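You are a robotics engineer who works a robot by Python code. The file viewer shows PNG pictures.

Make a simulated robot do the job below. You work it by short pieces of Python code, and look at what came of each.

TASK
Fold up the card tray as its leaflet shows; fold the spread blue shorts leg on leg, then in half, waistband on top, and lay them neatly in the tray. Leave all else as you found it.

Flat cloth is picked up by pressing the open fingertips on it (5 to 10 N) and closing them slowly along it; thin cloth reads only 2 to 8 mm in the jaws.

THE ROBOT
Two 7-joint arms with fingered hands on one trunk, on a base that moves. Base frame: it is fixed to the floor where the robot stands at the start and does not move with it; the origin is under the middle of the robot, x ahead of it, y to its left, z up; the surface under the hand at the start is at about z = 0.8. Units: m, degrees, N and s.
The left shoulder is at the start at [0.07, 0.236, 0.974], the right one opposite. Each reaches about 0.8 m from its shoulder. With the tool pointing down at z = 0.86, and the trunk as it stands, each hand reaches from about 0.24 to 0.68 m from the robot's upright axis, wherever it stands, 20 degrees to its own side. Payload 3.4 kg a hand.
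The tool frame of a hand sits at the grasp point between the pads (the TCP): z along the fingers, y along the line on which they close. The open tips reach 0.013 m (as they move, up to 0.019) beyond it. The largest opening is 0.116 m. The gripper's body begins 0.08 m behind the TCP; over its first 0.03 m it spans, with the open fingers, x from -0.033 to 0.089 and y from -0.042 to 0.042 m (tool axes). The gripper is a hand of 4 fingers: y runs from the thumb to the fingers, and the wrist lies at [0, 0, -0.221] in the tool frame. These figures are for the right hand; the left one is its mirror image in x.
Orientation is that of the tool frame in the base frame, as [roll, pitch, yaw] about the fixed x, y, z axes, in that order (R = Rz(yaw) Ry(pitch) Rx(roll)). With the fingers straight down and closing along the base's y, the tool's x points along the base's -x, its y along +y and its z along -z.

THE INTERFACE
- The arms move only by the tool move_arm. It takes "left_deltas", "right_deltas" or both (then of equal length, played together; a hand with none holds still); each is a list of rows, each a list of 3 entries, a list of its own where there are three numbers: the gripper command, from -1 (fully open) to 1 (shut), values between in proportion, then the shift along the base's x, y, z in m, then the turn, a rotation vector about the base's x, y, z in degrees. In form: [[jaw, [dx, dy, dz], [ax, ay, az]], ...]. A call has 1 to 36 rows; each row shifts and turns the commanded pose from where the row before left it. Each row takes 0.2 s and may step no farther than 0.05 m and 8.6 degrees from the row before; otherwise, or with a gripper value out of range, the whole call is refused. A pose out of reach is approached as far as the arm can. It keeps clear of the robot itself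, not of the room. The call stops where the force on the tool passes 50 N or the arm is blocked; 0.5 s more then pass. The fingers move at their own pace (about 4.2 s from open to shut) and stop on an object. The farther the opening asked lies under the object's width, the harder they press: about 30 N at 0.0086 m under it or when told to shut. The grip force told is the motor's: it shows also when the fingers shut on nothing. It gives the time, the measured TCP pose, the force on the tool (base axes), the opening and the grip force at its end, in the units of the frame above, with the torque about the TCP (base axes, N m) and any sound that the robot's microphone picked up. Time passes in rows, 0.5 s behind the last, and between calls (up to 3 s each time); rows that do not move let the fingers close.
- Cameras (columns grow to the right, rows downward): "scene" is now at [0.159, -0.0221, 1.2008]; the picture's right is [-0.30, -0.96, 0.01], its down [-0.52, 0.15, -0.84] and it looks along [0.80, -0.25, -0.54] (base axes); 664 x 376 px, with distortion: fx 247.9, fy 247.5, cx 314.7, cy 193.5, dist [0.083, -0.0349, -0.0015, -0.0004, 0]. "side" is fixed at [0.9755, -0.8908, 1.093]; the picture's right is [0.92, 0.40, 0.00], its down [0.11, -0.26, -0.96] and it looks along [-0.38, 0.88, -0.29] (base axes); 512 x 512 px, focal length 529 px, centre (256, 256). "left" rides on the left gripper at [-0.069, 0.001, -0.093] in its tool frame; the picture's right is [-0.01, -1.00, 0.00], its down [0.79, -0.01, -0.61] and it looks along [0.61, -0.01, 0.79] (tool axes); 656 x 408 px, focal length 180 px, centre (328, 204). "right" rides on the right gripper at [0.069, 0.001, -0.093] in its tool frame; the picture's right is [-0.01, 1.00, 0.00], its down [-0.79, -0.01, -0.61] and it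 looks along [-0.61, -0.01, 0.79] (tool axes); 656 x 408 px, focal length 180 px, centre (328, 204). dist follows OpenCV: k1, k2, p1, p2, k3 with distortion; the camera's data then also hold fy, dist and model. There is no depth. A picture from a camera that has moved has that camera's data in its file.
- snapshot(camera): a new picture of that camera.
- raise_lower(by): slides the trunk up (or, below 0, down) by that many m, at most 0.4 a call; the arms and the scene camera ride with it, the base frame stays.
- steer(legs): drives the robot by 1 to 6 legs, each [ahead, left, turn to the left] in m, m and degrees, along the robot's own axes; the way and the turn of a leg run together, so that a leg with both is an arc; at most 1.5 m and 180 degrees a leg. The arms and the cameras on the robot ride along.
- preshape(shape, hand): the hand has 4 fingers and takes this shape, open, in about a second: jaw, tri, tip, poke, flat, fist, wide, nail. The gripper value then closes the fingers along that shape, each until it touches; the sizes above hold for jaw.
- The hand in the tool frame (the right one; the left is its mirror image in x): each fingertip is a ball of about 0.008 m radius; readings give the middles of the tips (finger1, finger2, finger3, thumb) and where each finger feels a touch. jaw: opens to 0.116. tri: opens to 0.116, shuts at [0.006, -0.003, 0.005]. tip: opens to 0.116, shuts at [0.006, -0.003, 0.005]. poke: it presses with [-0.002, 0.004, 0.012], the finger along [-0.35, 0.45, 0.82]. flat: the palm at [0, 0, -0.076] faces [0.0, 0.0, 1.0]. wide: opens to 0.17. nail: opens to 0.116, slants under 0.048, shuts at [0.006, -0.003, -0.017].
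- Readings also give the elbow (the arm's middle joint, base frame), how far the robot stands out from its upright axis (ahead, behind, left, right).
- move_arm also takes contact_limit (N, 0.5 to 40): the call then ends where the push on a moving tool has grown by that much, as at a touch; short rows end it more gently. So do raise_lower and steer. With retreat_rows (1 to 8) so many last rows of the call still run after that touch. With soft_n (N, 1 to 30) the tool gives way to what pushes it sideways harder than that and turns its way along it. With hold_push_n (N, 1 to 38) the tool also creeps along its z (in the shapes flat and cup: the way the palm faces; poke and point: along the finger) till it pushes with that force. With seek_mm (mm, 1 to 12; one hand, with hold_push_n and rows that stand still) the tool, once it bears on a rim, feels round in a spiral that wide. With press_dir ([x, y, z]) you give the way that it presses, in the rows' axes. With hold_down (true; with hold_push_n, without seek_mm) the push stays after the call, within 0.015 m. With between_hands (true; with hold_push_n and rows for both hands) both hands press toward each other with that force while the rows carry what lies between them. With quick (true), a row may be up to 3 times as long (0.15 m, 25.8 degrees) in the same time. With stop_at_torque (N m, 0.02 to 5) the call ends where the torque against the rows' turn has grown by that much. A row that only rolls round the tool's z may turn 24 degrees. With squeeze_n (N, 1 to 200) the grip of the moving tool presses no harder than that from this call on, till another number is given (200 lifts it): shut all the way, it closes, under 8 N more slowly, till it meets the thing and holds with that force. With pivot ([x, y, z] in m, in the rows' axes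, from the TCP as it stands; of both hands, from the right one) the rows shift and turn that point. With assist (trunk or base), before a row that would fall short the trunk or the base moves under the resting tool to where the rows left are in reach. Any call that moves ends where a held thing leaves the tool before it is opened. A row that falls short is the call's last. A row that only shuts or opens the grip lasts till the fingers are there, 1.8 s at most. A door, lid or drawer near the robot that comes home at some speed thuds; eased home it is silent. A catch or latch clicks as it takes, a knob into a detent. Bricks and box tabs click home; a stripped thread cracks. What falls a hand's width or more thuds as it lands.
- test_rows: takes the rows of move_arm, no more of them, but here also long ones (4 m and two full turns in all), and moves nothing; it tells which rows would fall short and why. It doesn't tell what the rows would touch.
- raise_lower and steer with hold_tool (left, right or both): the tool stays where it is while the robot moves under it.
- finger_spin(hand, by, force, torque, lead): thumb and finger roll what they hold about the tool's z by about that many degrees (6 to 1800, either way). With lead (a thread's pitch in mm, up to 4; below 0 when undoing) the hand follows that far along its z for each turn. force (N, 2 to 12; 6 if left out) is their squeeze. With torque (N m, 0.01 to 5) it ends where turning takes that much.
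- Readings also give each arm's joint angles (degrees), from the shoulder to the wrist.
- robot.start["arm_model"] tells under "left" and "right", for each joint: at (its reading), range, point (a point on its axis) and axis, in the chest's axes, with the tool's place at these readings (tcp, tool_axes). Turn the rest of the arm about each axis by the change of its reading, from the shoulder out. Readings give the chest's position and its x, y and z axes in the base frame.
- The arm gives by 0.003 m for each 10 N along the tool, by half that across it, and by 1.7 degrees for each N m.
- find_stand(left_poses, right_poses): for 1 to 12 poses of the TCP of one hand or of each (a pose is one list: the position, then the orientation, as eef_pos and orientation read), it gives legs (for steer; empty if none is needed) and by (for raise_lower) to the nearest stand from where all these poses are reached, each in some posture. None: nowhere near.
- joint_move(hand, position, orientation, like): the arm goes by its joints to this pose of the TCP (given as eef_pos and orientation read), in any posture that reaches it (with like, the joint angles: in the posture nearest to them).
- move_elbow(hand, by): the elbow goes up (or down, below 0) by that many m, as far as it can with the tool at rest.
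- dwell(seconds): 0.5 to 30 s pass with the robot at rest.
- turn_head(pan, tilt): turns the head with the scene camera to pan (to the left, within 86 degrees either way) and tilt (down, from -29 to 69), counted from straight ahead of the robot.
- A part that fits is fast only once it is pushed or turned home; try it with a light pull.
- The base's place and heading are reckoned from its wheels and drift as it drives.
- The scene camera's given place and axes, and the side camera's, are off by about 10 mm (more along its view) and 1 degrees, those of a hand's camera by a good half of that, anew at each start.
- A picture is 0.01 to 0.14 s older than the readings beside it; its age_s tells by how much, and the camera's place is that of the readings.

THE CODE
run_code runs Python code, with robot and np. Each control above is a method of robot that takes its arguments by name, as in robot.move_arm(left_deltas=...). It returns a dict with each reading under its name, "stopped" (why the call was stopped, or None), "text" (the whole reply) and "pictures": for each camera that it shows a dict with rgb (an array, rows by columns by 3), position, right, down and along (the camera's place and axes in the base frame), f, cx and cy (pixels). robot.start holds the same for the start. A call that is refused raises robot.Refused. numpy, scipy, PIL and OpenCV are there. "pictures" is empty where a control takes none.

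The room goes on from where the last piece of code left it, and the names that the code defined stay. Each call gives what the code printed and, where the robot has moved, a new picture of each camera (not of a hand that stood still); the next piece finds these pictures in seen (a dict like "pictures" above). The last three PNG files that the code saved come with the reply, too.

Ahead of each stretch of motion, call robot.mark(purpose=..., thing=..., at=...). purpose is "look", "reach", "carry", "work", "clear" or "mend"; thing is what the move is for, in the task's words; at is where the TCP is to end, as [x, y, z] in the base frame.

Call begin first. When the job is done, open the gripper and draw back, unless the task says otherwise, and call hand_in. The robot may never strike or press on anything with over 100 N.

Request:
begin()

```text
The code runs in /workdir/runs/start0.
time: 0.0
left_eef_pos: [0.4868, 0.1104, 0.9903]
left_orientation: [-180.0, 0.0, 180.0]
left_wrist_force: [0.0, 0.0, 0.0]
left_wrist_torque: [0.0, 0.0, 0.0]
left_grip_width: 0.1159
left_grasp_force: 0.0
left_shape: jaw
left_fingertips: [[-0.0189, 0.0663, 0.0057], [0.0187, 0.0655, 0.0052], [0.0195, -0.0651, 0.0049], [-0.0192, -0.0652, 0.0051]]
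left_joint angles: [137.0, 21.1, -114.7, 76.3, -48.0, 96.6, -42.1]
left_elbow: [0.259, 0.31, 1.159]
right_eef_pos: [0.3525, -0.2579, 1.0292]
right_orientation: [180.0, 0.0, -179.6]
right_wrist_force: [0.0, 0.0, 0.0]
right_wrist_torque: [0.0, 0.0, 0.0]
right_grip_width: 0.1159
right_grasp_force: 0.1
right_shape: jaw
right_fingertips: [[0.0188, 0.0665, 0.0046], [-0.0183, 0.0659, 0.0048], [-0.0188, -0.0659, 0.0053], [0.0189, -0.0662, 0.0059]]
right_joint angles: [1.3, 133.7, 32.1, 107.9, -37.5, 99.2, 125.1]
right_elbow: [0.09, -0.423, 1.175]
trunk travel left (down, up): [-0.481, 0.459]
robot x, y, heading: [-0.0037, -0.0013, -0.1]
stands out: [0.58, 0.26, 0.39, 0.49]
chest position: [0.0094, 0.0066, 0.9771]
chest axes: [[1.0, 0.0, -0.0096], [-0.0001, 1.0, -0.0067], [0.0096, 0.0067, 0.9999]]
head pan, tilt: [-17.2, 32.6]
at 0 s; pictures: scene, right, left, side
```

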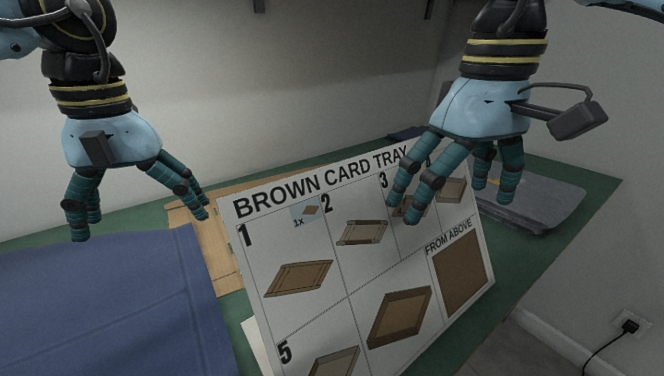

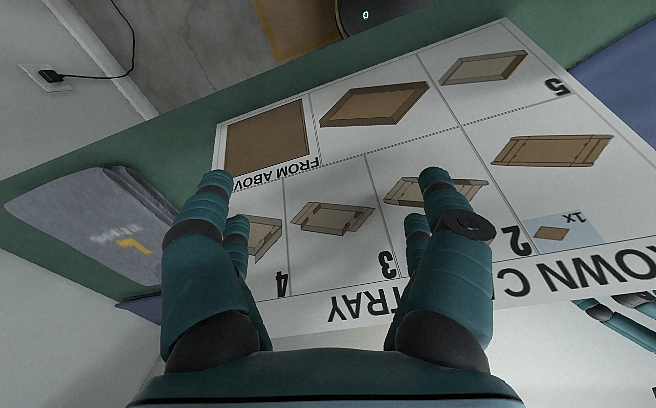

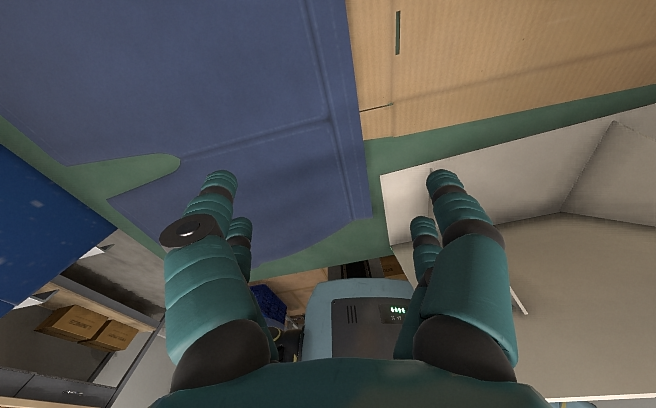

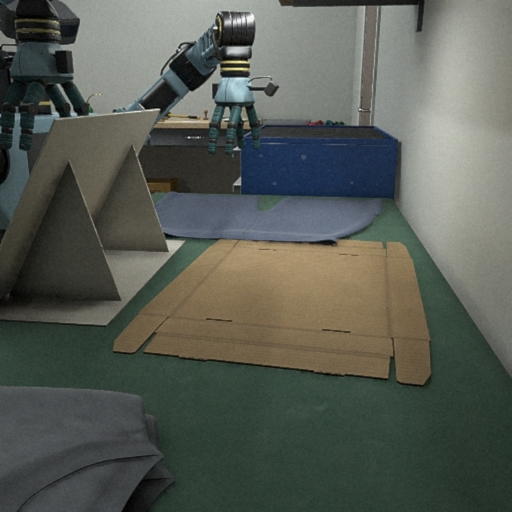

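```python
from PIL import Image
import cv2, os
print(os.getcwd())
st=robot.start
print(st.keys())
for k,p in st['pictures'].items():
    print(k,{a:(b if a!='rgb' else b.shape) for a,b in p.items()})
def up(p,name,box=None,s=3):
    im=Image.fromarray(p['rgb'] if isinstance(p,dict) else p)
    if box: im=im.crop(box)
    im=im.resize((int(im.width*s),int(im.height*s)),Image.LANCZOS); im.save(name)
P0=st['pictures']
up(P0['scene'],'a.png',(200,120,520,376),4)
up(np.ascontiguousarray(P0['right']['rgb'][::-1,::-1]),'b.png',(0,100,480,408),3)
up(P0['side'],'c.png',None,2.5)
print(st['arm_model'])
```

```text
/workdir/runs/start0
dict_keys(['stopped', 'text', 'time', 'left_eef_pos', 'left_orientation', 'left_wrist_force', 'left_wrist_torque', 'left_grip_width', 'left_grasp_force', 'left_shape', 'left_fingertips', 'left_joint angles', 'left_elbow', 'right_eef_pos', 'right_orientation', 'right_wrist_force', 'right_wrist_torque', 'right_grip_width', 'right_grasp_force', 'right_shape', 'right_fingertips', 'right_joint angles', 'right_elbow', 'trunk travel left (down, up)', 'robot x, y, heading', 'stands out', 'chest position', 'chest axes', 'head pan, tilt', 'pictures', 'arm_model'])
scene {'position': array([ 0.159 , -0.0221,  1.2008]), 'right': array([-0.2953, -0.9554,  0.0093]), 'down': array([-0.5229,  0.1535, -0.8384]), 'along': array([ 0.7996, -0.2524, -0.5449]), 'f': 247.9, 'cx': 314.7, 'cy': 193.5, 'fy': 247.5, 'dist': array([ 0.083 , -0.0349, -0.0015, -0.0004,  0.    ]), 'model': 'radial', 'age_s': 0.093, 'rgb': (376, 664, 3)}
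right {'position': array([ 0.2842, -0.2575,  1.1211]), 'right': array([0.0016, 1.    , 0.0019]), 'down': array([ 0.7948, -0.0024,  0.607 ]), 'along': array([ 6.070e-01,  5.000e-04, -7.948e-01]), 'f': 180.3, 'cx': 328.0, 'cy': 204.0, 'age_s': 0.098, 'rgb': (408, 656, 3)}
left {'position': array([0.5558, 0.1122, 1.0821]), 'right': array([ 1.06e-02, -1.00e+00, -7.00e-04]), 'down': array([-0.7946, -0.0089,  0.607 ]), 'along': array([-0.607 , -0.0059, -0.7946]), 'f': 180.3, 'cx': 328.0, 'cy': 204.0, 'age_s': 0.081, 'rgb': (408, 656, 3)}
side {'position': array([ 0.9755, -0.8908,  1.093 ]), 'right': array([0.9169, 0.399 , 0.    ]), 'down': array([ 0.1138, -0.2614, -0.9585]), 'along': array([-0.3825,  0.8789, -0.2851]), 'f': 529.0, 'cx': 256.0, 'cy': 256.0, 'age_s': 0.073, 'rgb': (512, 512, 3)}
{'left': {'at': [136.96, 21.14, -114.71, 76.3, -47.98, 96.62, -42.09], 'range': [[-66.0, 170.0], [-23.0, 147.0], [-147.0, 147.0], [2.0, 144.0], [-164.0, 164.0], [-115.0, 115.0], [-172.0, 172.0]], 'point': [[0.0606, 0.1626, -0.0012], [0.0606, 0.2295, -0.0007], [0.1123, 0.2587, 0.0559], [0.2481, 0.3026, 0.1867], [0.3265, 0.2466, 0.2178], [0.4635, 0.0941, 0.2422], [0.4645, 0.0948, 0.1872]], 'axis': [[0.0001, -1.0, -0.0067], [-0.7374, -0.0046, 0.6754], [-0.6299, -0.356, -0.6902], [0.5681, 0.3948, -0.7221], [-0.6637, 0.7386, -0.1183], [0.7418, 0.6702, 0.023], [-0.0192, -0.0131, 0.9997]], 'slides': [False, False, False, False, False, False, False], 'tcp': [0.4677, 0.097, 0.0208], 'tool_axes': [[-0.9998, -0.0001, -0.0192], [-0.0003, 0.9999, 0.0131], [0.0192, 0.0131, -0.9997]]}, 'right': {'at': [1.3, 133.7, 32.07, 107.85, -37.53, 99.18, 125.06], 'range': [[-66.0, 170.0], [-23.0, 147.0], [-147.0, 147.0], [2.0, 144.0], [-164.0, 164.0], [-115.0, 115.0], [-172.0, 172.0]], 'point': [[0.0607, -0.1757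, -0.0035], [0.0607, -0.2426, -0.0039], [0.0588, -0.3023, 0.0524], [0.0785, -0.4312, 0.1955], [0.163, -0.3925, 0.2357], [0.3284, -0.275, 0.2735], [0.3294, -0.2742, 0.2185]], 'axis': [[0.0001, -1.0, -0.0067], [-0.9995, 0.0002, -0.0324], [-0.0223, -0.7276, 0.6857], [-0.5506, 0.5814, 0.599], [0.8011, 0.5697, 0.1835], [-0.5795, 0.815, 0.0002], [0.0198, 0.0142, -0.9997]], 'slides': [False, False, False, False, False, False, False], 'tcp': [0.3327, -0.2718, 0.0522], 'tool_axes': [[-0.9998, -0.0061, -0.0198], [-0.0064, 0.9999, 0.0141], [0.0198, 0.0142, -0.9997]]}}
at 0 s; pictures: a.png, b.png, c.png
```

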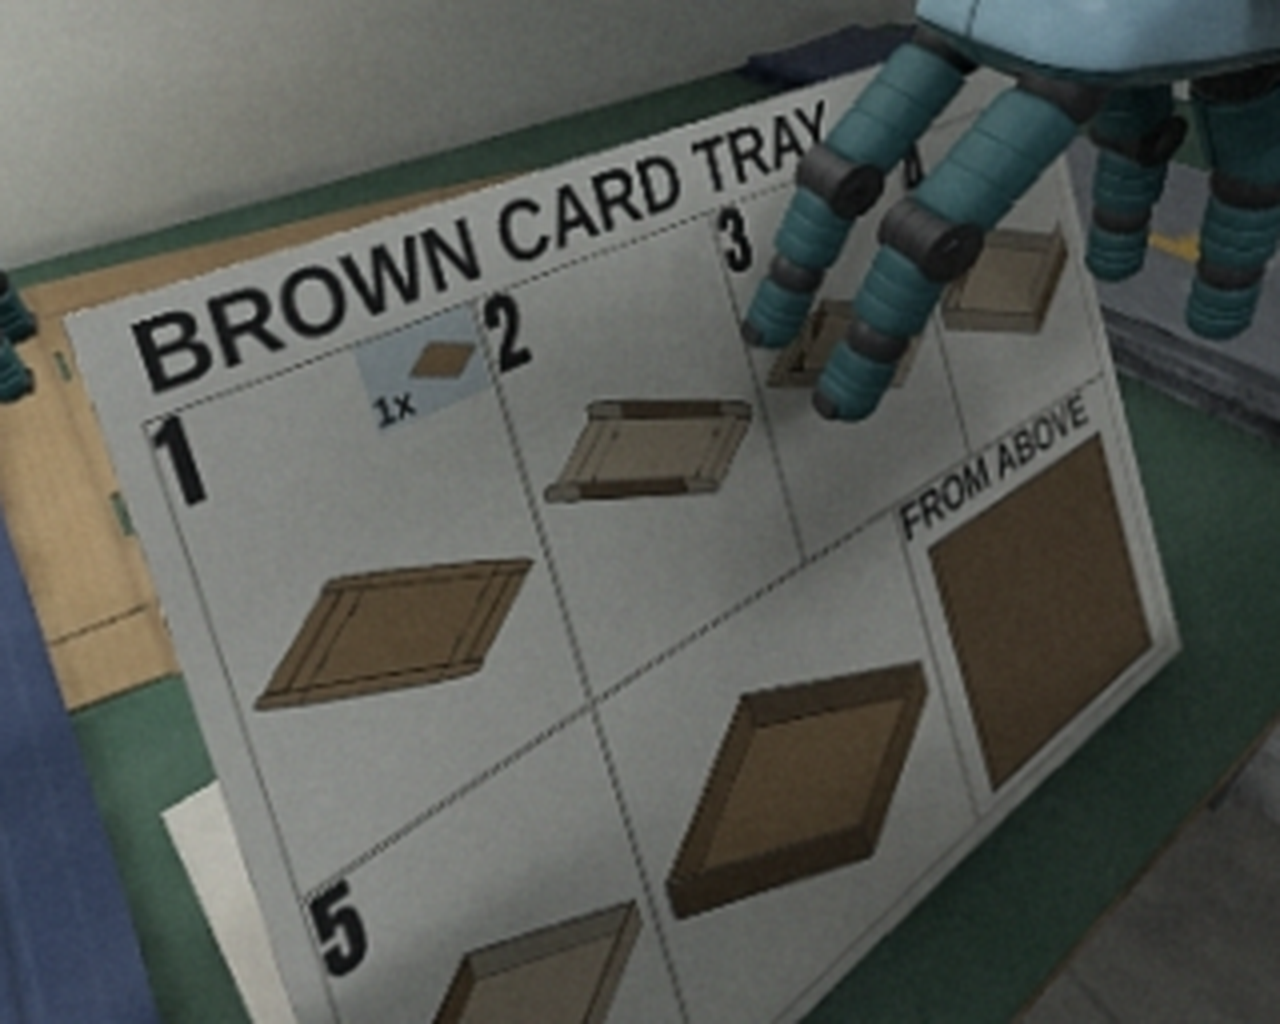

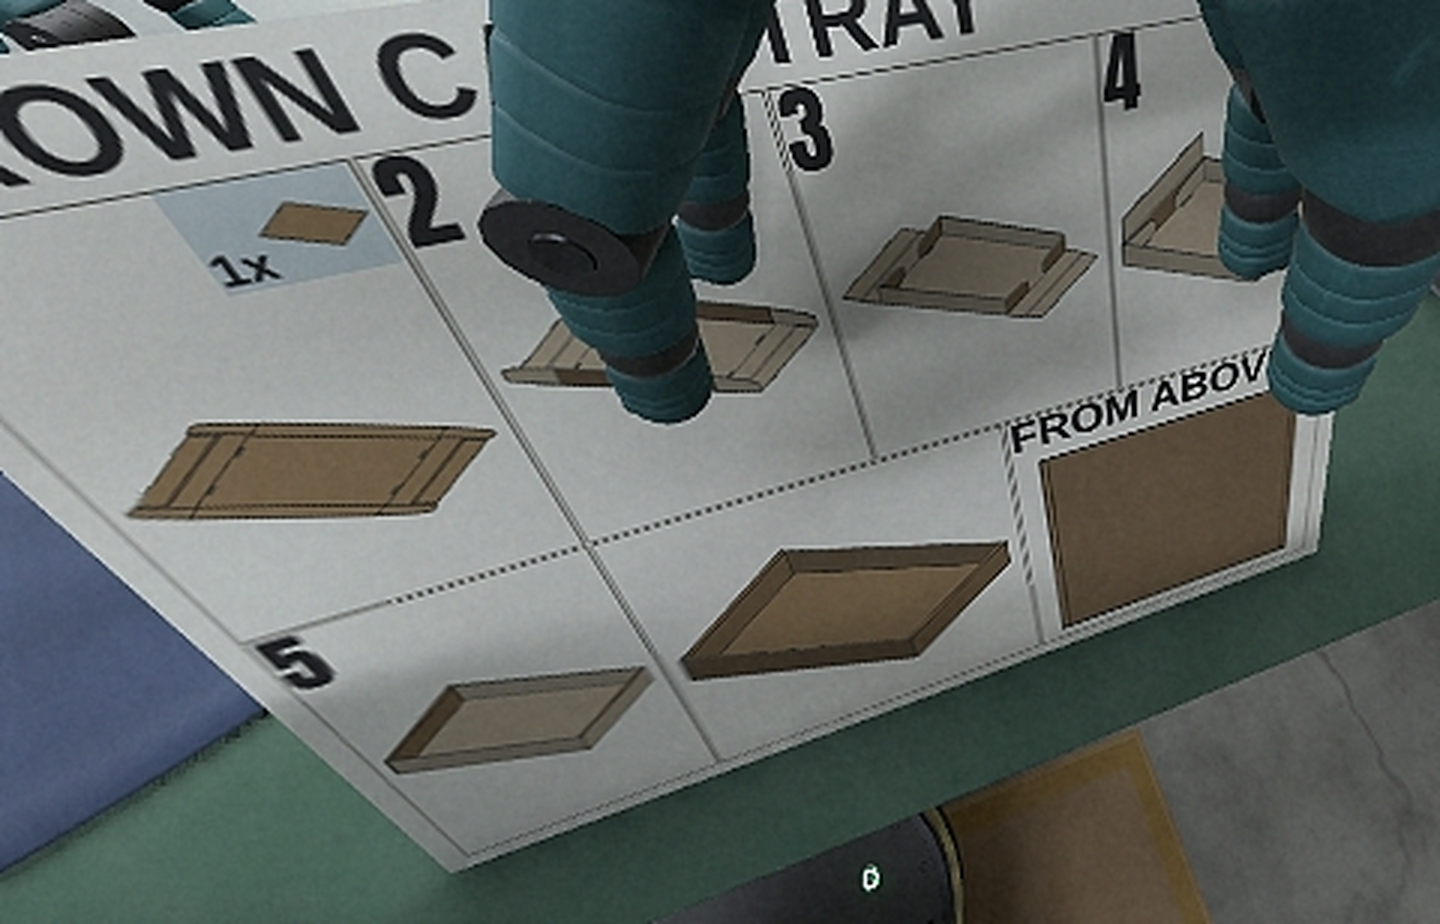

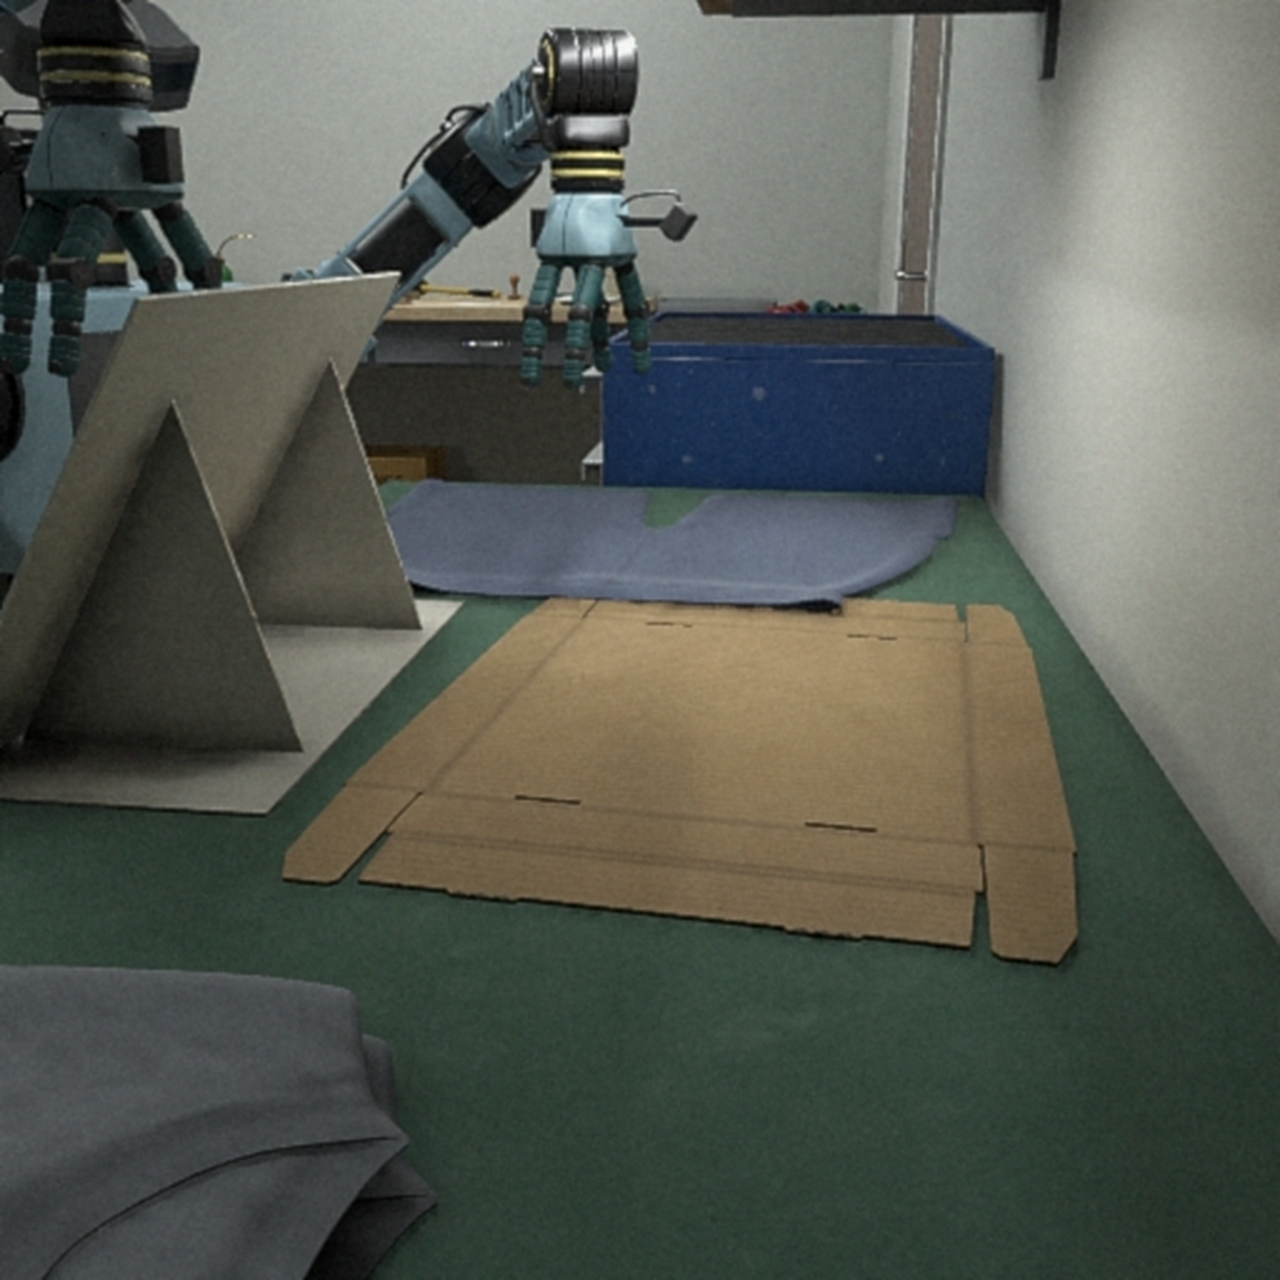

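```python
from scipy.spatial.transform import Rotation as Rot
from PIL import ImageDraw
def proj(p,X):
    X=np.asarray(X,float); d=X-p['position']
    x=d@p['right']; y=d@p['down']; z=d@p['along']
    zz=np.where(z>1e-4,z,np.nan); x=x/zz; y=y/zz
    if 'dist' in p:
        k1,k2,p1,p2,k3=p['dist']; r2=x*x+y*y
        bad=r2>3.2
        c=1+k1*r2+k2*r2*r2+k3*r2**3
        x,y=x*c+2*p1*x*y+p2*(r2+2*x*x), y*c+p1*(r2+2*y*y)+2*p2*x*y
        x=np.where(bad,np.nan,x)
    return np.stack([p['cx']+p['f']*x,p['cy']+p.get('fy',p['f'])*y],-1)
def ray(p,u,v):
    if 'dist' in p:
        K=np.array([[p['f'],0,p['cx']],[0,p['fy'],p['cy']],[0,0,1]])
        x,y=cv2.undistortPointsIter(np.array([[[u,v]]],float),K,np.array(p['dist']),None,None,(3,50,1e-9))[0,0]
    else: x=(u-p['cx'])/p['f']; y=(v-p['cy'])/p['f']
    d=x*p['right']+y*p['down']+p['along']; return d/np.linalg.norm(d)
def onz(p,u,v,z=0.8):
    d=ray(p,u,v); t=(z-p['position'][2])/d[2]; return p['position']+t*d
def tri(obs):
    A=np.zeros((3,3));b=np.zeros(3)
    for p,u,v in obs:
        d=ray(p,u,v);M=np.eye(3)-np.outer(d,d);A+=M;b+=M@p['position']
    X=np.linalg.solve(A,b)
    return X,[np.round(proj(p,X)-[u,v],1) for p,u,v in obs]
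def ortho(p,name=None,xr=(0.1,1.1),yr=(-0.8,0.8),z=0.8,s=900,grid=0.1):
    xs=np.arange(xr[1],xr[0],-1/s); ys=np.arange(yr[1],yr[0],-1/s)
    X,Y=np.meshgrid(xs,ys,indexing='ij')
    uv=np.nan_to_num(proj(p,np.stack([X,Y,np.full_like(X,z)],-1)),nan=-99).astype(np.float32)
    im=cv2.remap(p['rgb'],uv[...,0],uv[...,1],cv2.INTER_CUBIC)
    im=Image.fromarray(im); d=ImageDraw.Draw(im,'RGBA')
    if grid:
        for x in np.arange(np.ceil(xr[0]/grid)*grid,xr[1],grid):
            r=(xr[1]-x)*s; d.line([(0,r),(im.width,r)],fill=(255,255,0,70)); d.text((2,r),'%.2f'%x,fill=(255,255,0))
        for y in np.arange(np.ceil(yr[0]/grid)*grid,yr[1],grid):
            c=(yr[1]-y)*s; d.line([(c,0),(c,im.height)],fill=(255,255,0,70)); d.text((c,2),'%.2f'%y,fill=(255,255,0))
    if name: im.save(name)
    return im
ortho(P0['side'],'a.png');ortho(P0['left'],'b.png');ortho(P0['scene'],'c.png')
```

```text
at 0 s; pictures: a.png, b.png, c.png
```

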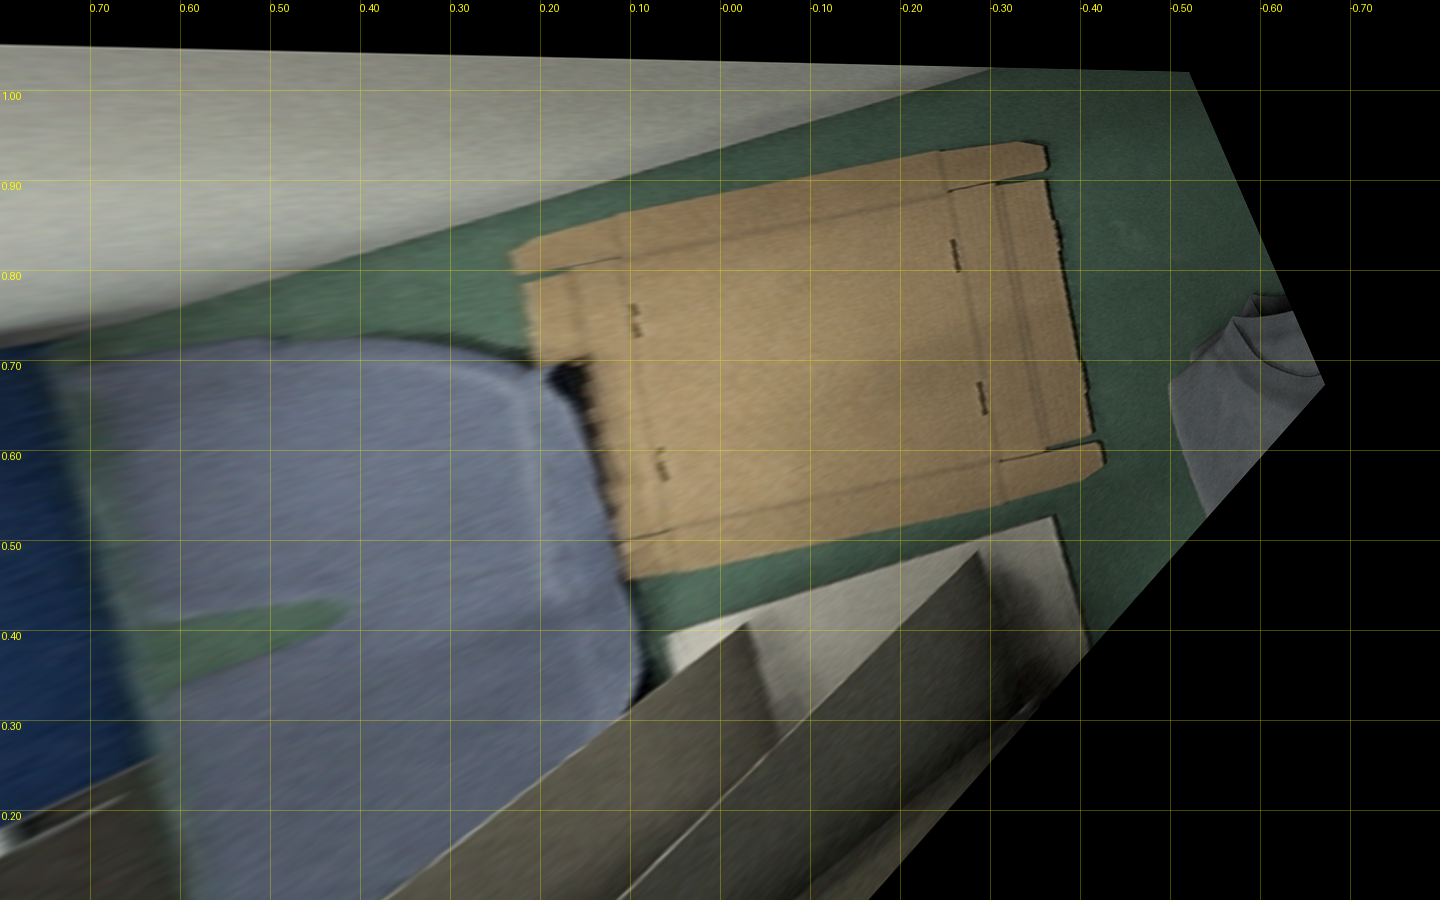

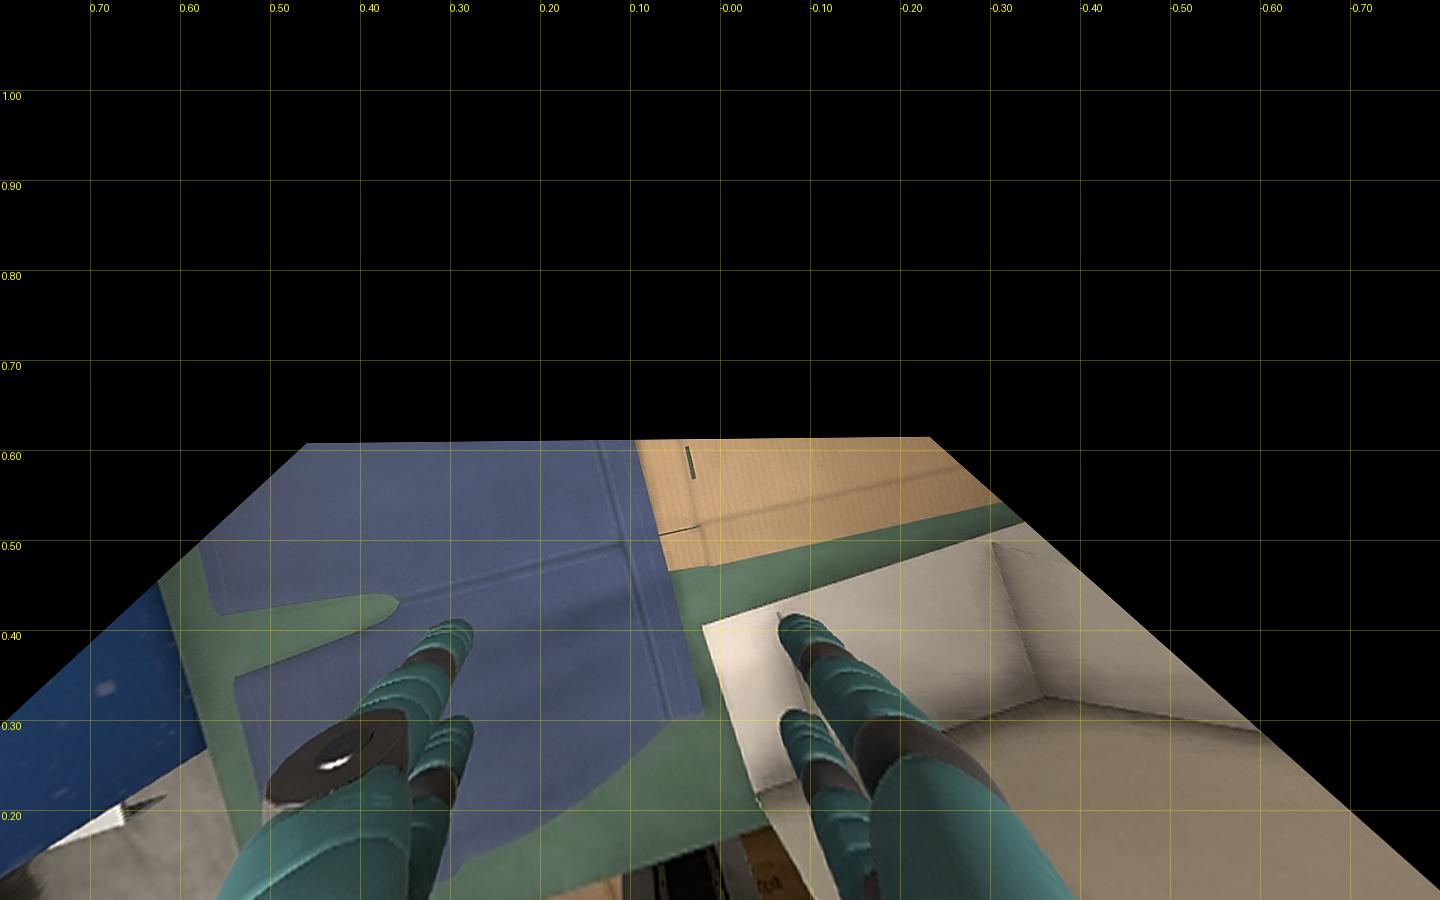

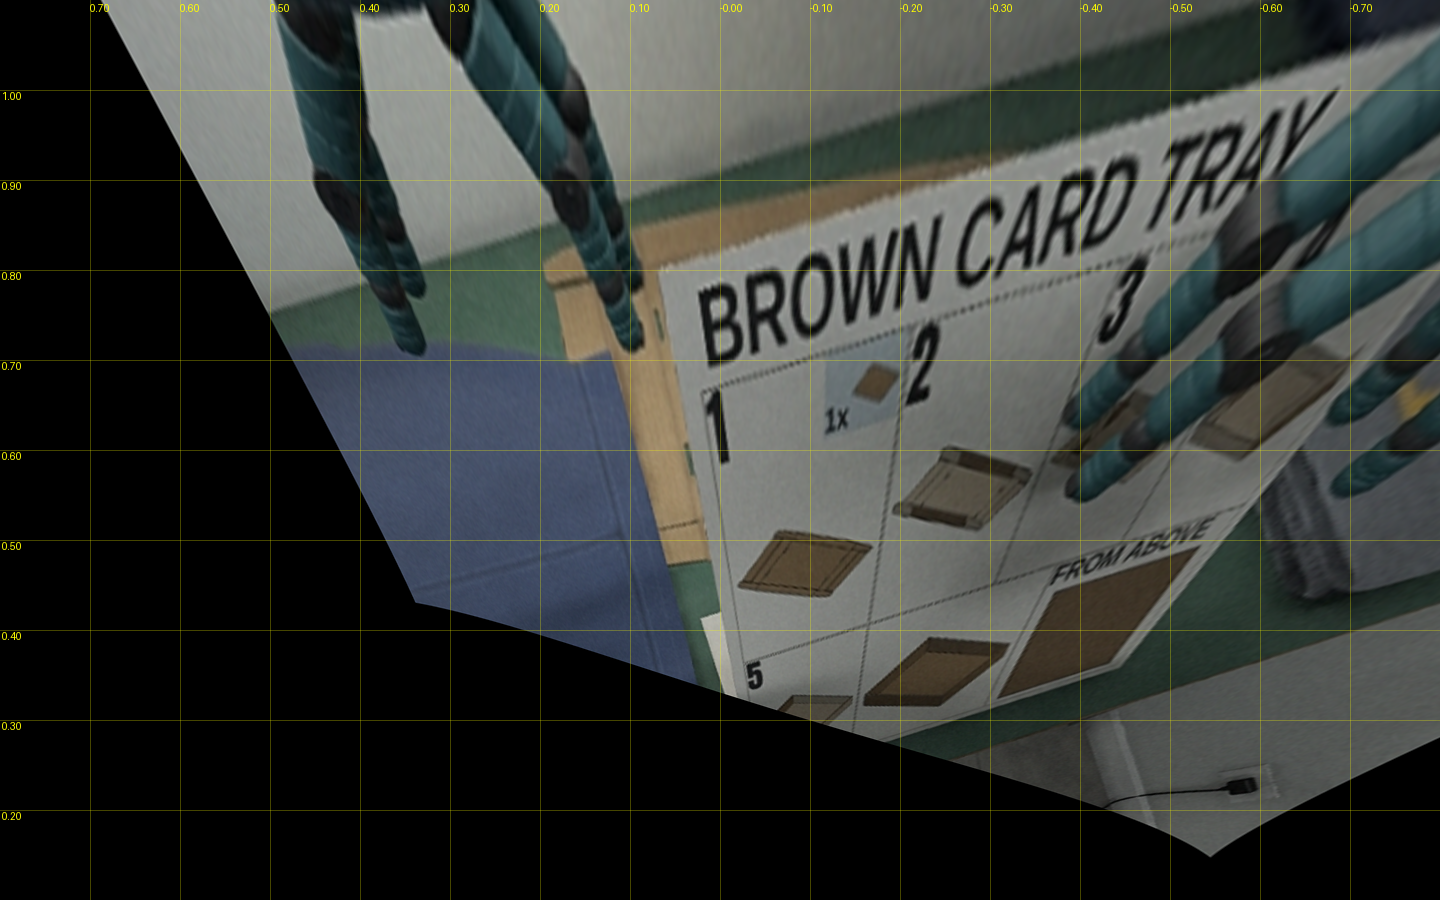

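```python
print('leaflet TL',tri([(P0['scene'],216.3,198.7),(P0['side'],159.2,109.2)]))
print('leaflet base back-left',tri([(P0['scene'],240.5,323.5),(P0['left'],380.5,175.5)]))
print('leaflet BR',tri([(P0['scene'],495,282.5),(P0['right'],655-1317/3,407-(100+551/3))]))
print('leaflet BL', onz(P0['right'],655-452/3,407-(100+873/3)))
print('side TR dir',onz(P0['side'],54,118.8,1.02))
robot.mark(purpose='look',thing='blue shorts',at=[0.4868,0.1104,0.9903])
r=robot.turn_head(pan=45,tilt=45)
print(r['text'])
```

```text
leaflet TL (array([0.37629659, 0.00920401, 1.06973438]), [array([-2.5, -4.1]), array([-1.2,  2. ])])
leaflet base back-left (array([0.40779546, 0.02060783, 0.80642626]), [array([-0.1,  0. ]), array([ 0.1, -0. ])])
leaflet BR (array([ 0.36022334, -0.4472259 ,  0.79477153]), [array([-0.4, -0.2]), array([-0.3, -0.3])])
leaflet BL [ 0.23461655 -0.03658158  0.8       ]
side TR dir [-0.54851835  0.6976104   1.02      ]
time: 1.7
left_eef_pos: [0.4867, 0.1108, 0.9904]
left_orientation: [-179.9, -0.1, 180.0]
left_wrist_force: [-0.3, -0.3, 0.2]
left_wrist_torque: [0.06, -0.05, 0.0]
left_grip_width: 0.1159
left_grasp_force: 0.0
left_shape: jaw
left_fingertips: [[-0.0189, 0.0663, 0.0057], [0.0187, 0.0655, 0.0052], [0.0195, -0.0651, 0.0049], [-0.0192, -0.0652, 0.0051]]
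left_joint angles: [137.0, 21.2, -114.7, 76.3, -48.0, 96.7, -42.1]
left_elbow: [0.259, 0.311, 1.159]
right_eef_pos: [0.3529, -0.2572, 1.0287]
right_orientation: [180.0, 0.0, -179.6]
right_wrist_force: [-0.1, -0.4, 0.8]
right_wrist_torque: [0.08, -0.02, -0.01]
right_grip_width: 0.1159
right_grasp_force: 0.1
right_shape: jaw
right_fingertips: [[0.0188, 0.0665, 0.0046], [-0.0183, 0.0659, 0.0048], [-0.0188, -0.0659, 0.0053], [0.0189, -0.0662, 0.0059]]
right_joint angles: [1.1, 133.9, 32.1, 107.8, -37.5, 99.1, 125.0]
right_elbow: [0.09, -0.423, 1.175]
trunk travel left (down, up): [-0.481, 0.459]
robot x, y, heading: [-0.0037, -0.0013, -0.1]
stands out: [0.58, 0.26, 0.39, 0.49]
chest position: [0.0094, 0.0066, 0.9771]
chest axes: [[1.0, 0.0, -0.0096], [-0.0001, 1.0, -0.0068], [0.0096, 0.0068, 0.9999]]
head pan, tilt: [45.0, 44.9]
at 2 s; pictures: scene, side
```

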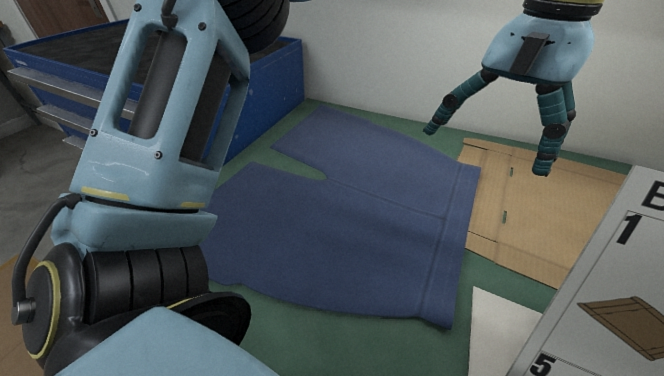

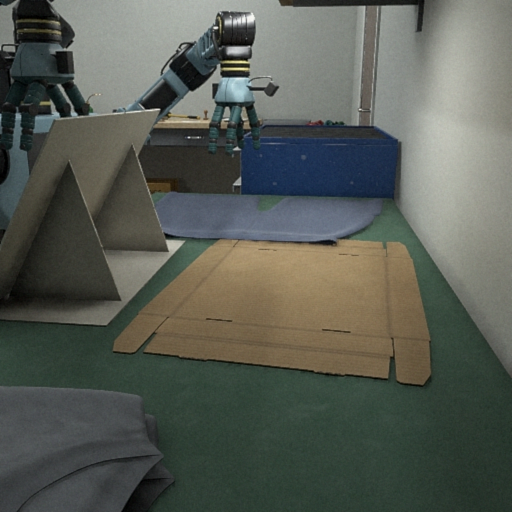

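```python
TH=np.radians(17.0)
RT=Rot.from_euler('z',TH).as_matrix()
def W(p): return np.asarray(p,float)@RT.T   # table->base
def T(p): return np.asarray(p,float)@RT     # base->table
def orthoT(p,name=None,ur=(0.1,1.0),vr=(-0.95,0.65),z=0.8,s=900,grid=0.1):
    xs=np.arange(ur[1],ur[0],-1/s); ys=np.arange(vr[1],vr[0],-1/s)
    X,Y=np.meshgrid(xs,ys,indexing='ij')
    uv=np.nan_to_num(proj(p,W(np.stack([X,Y,np.full_like(X,z)],-1))),nan=-99).astype(np.float32)
    im=cv2.remap(p['rgb'],uv[...,0],uv[...,1],cv2.INTER_CUBIC)
    im=Image.fromarray(im); d=ImageDraw.Draw(im,'RGBA')
    if grid:
        for x in np.arange(np.ceil(ur[0]/grid)*grid,ur[1],grid):
            r=(ur[1]-x)*s; d.line([(0,r),(im.width,r)],fill=(255,255,0,60)); d.text((2,r),'%.2f'%x,fill=(255,255,0))
        for y in np.arange(np.ceil(vr[0]/grid)*grid,vr[1],grid):
            c=(vr[1]-y)*s; d.line([(c,0),(c,im.height)],fill=(255,255,0,60)); d.text((c,2),'%.2f'%y,fill=(255,255,0))
    if name: im.save(name)
    return im
P1=dict(seen)
orthoT(P1['scene'],'a.png');orthoT(P0['right'],'b.png');orthoT(P0['side'],'c.png')
print(T([0.376,0.009,1.07]),T([0.4078,0.0206,0.8]),T([0.360,-0.447,0.8]),T([0.2346,-0.0366,.8]))
```

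```text
[ 0.36220193 -0.10132502  1.07      ] [ 0.39600394 -0.0995293   0.8       ] [ 0.21357956 -0.53272204  0.8       ] [ 0.21364829 -0.10359116  0.8       ]
at 2 s; pictures: a.png, b.png, c.png
```

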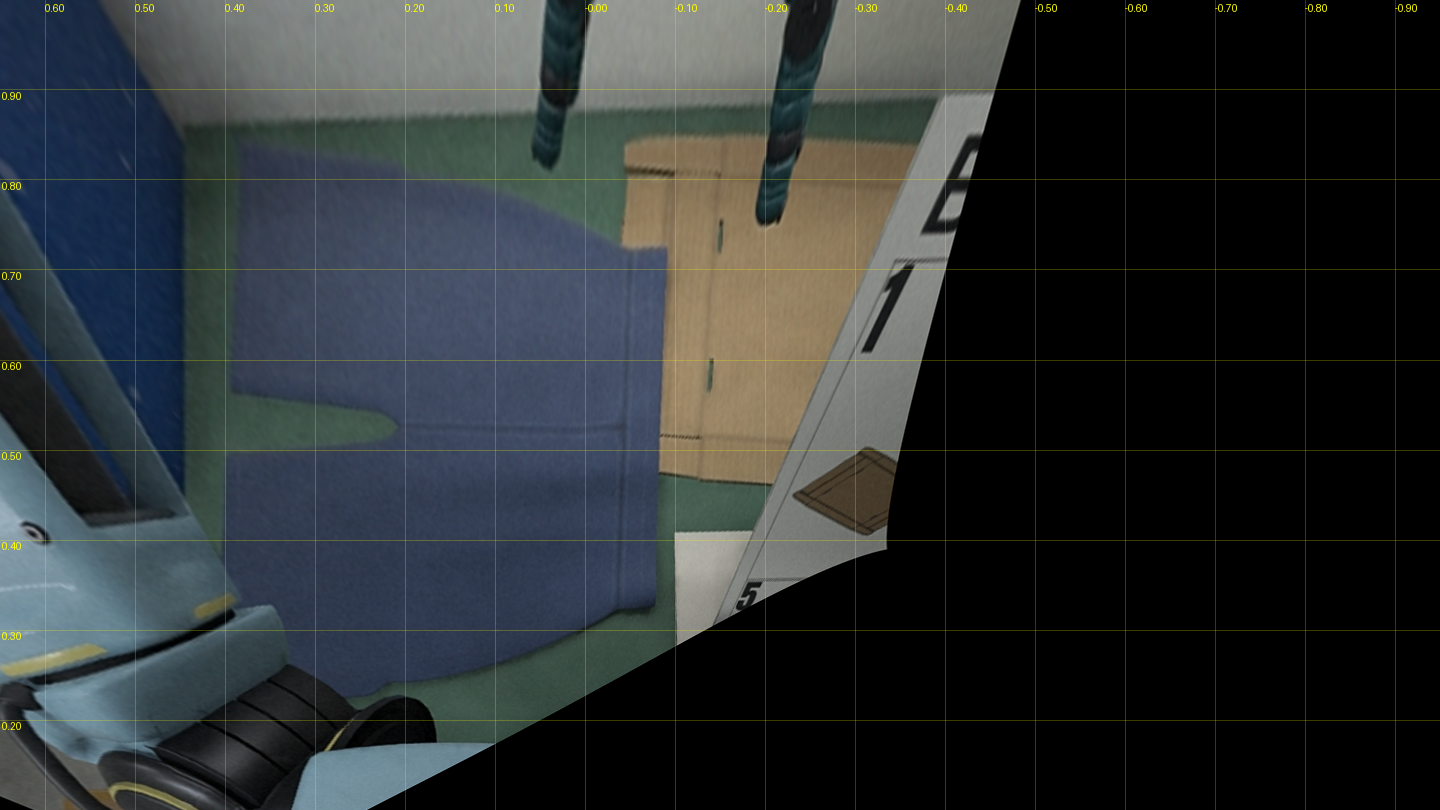

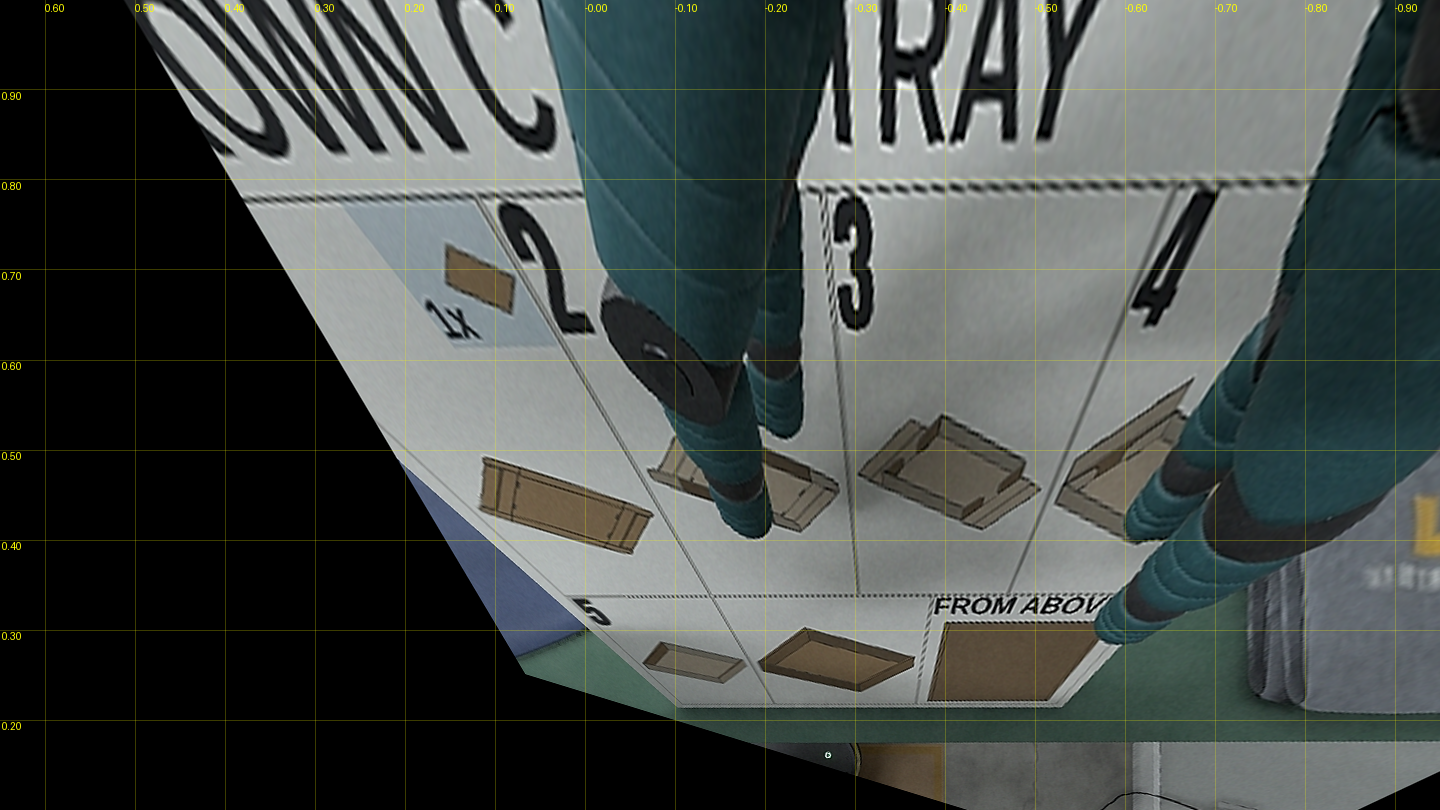

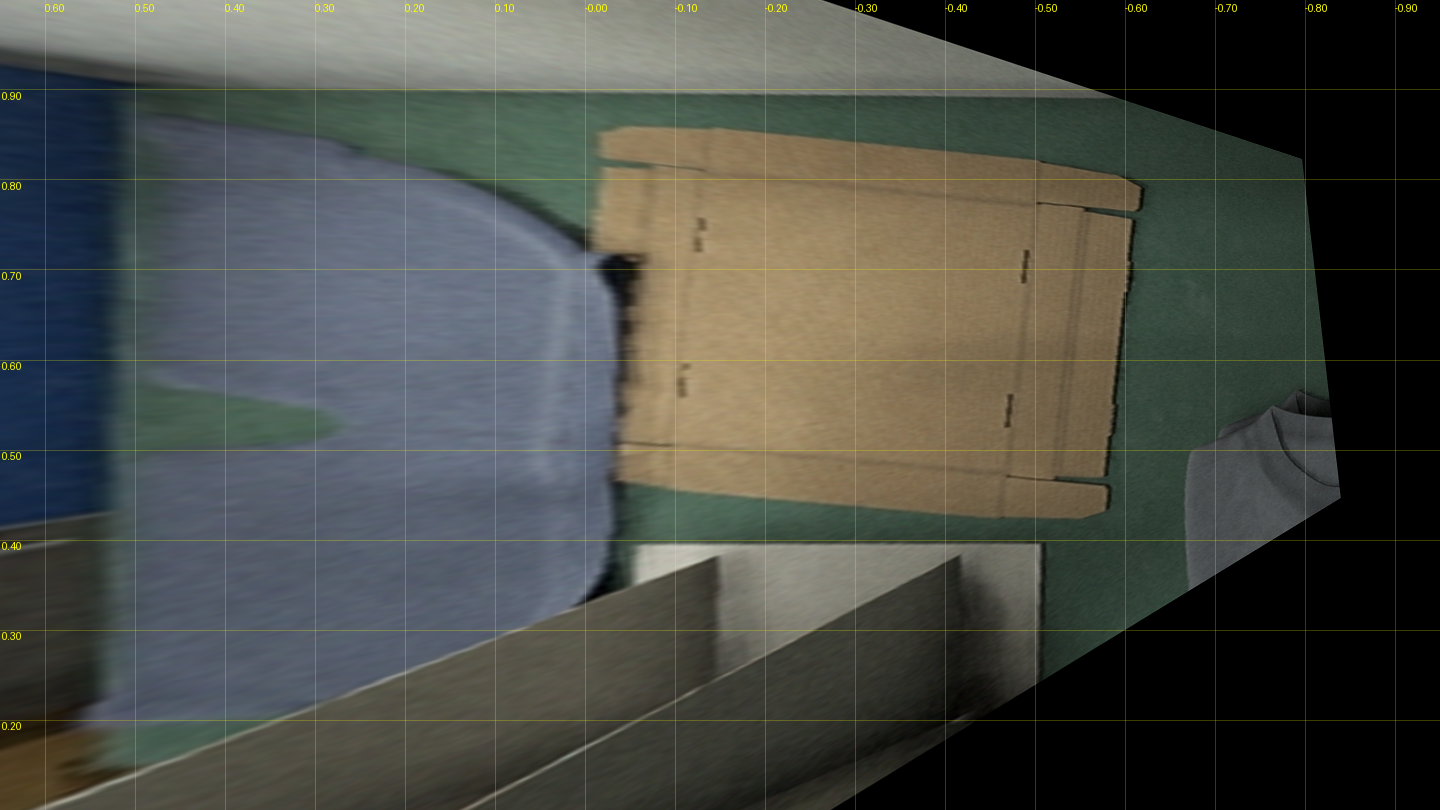

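```python
robot.mark(purpose='look',thing='card tray',at=[0.3525,-0.2579,1.0292])
r=robot.turn_head(pan=-35,tilt=25)
P2={'scene':robot.snapshot(camera='scene')['pictures']['scene']}
up(P2['scene'],'a.png',None,2.2)
orthoT(P2['scene'],'b.png',vr=(-1.6,0.0))
orthoT(P0['right'],'c.png',ur=(-0.2,1.0),vr=(-1.6,0.0))
```

```text
at 4 s; pictures: scene, side, a.png, b.png, c.png
```

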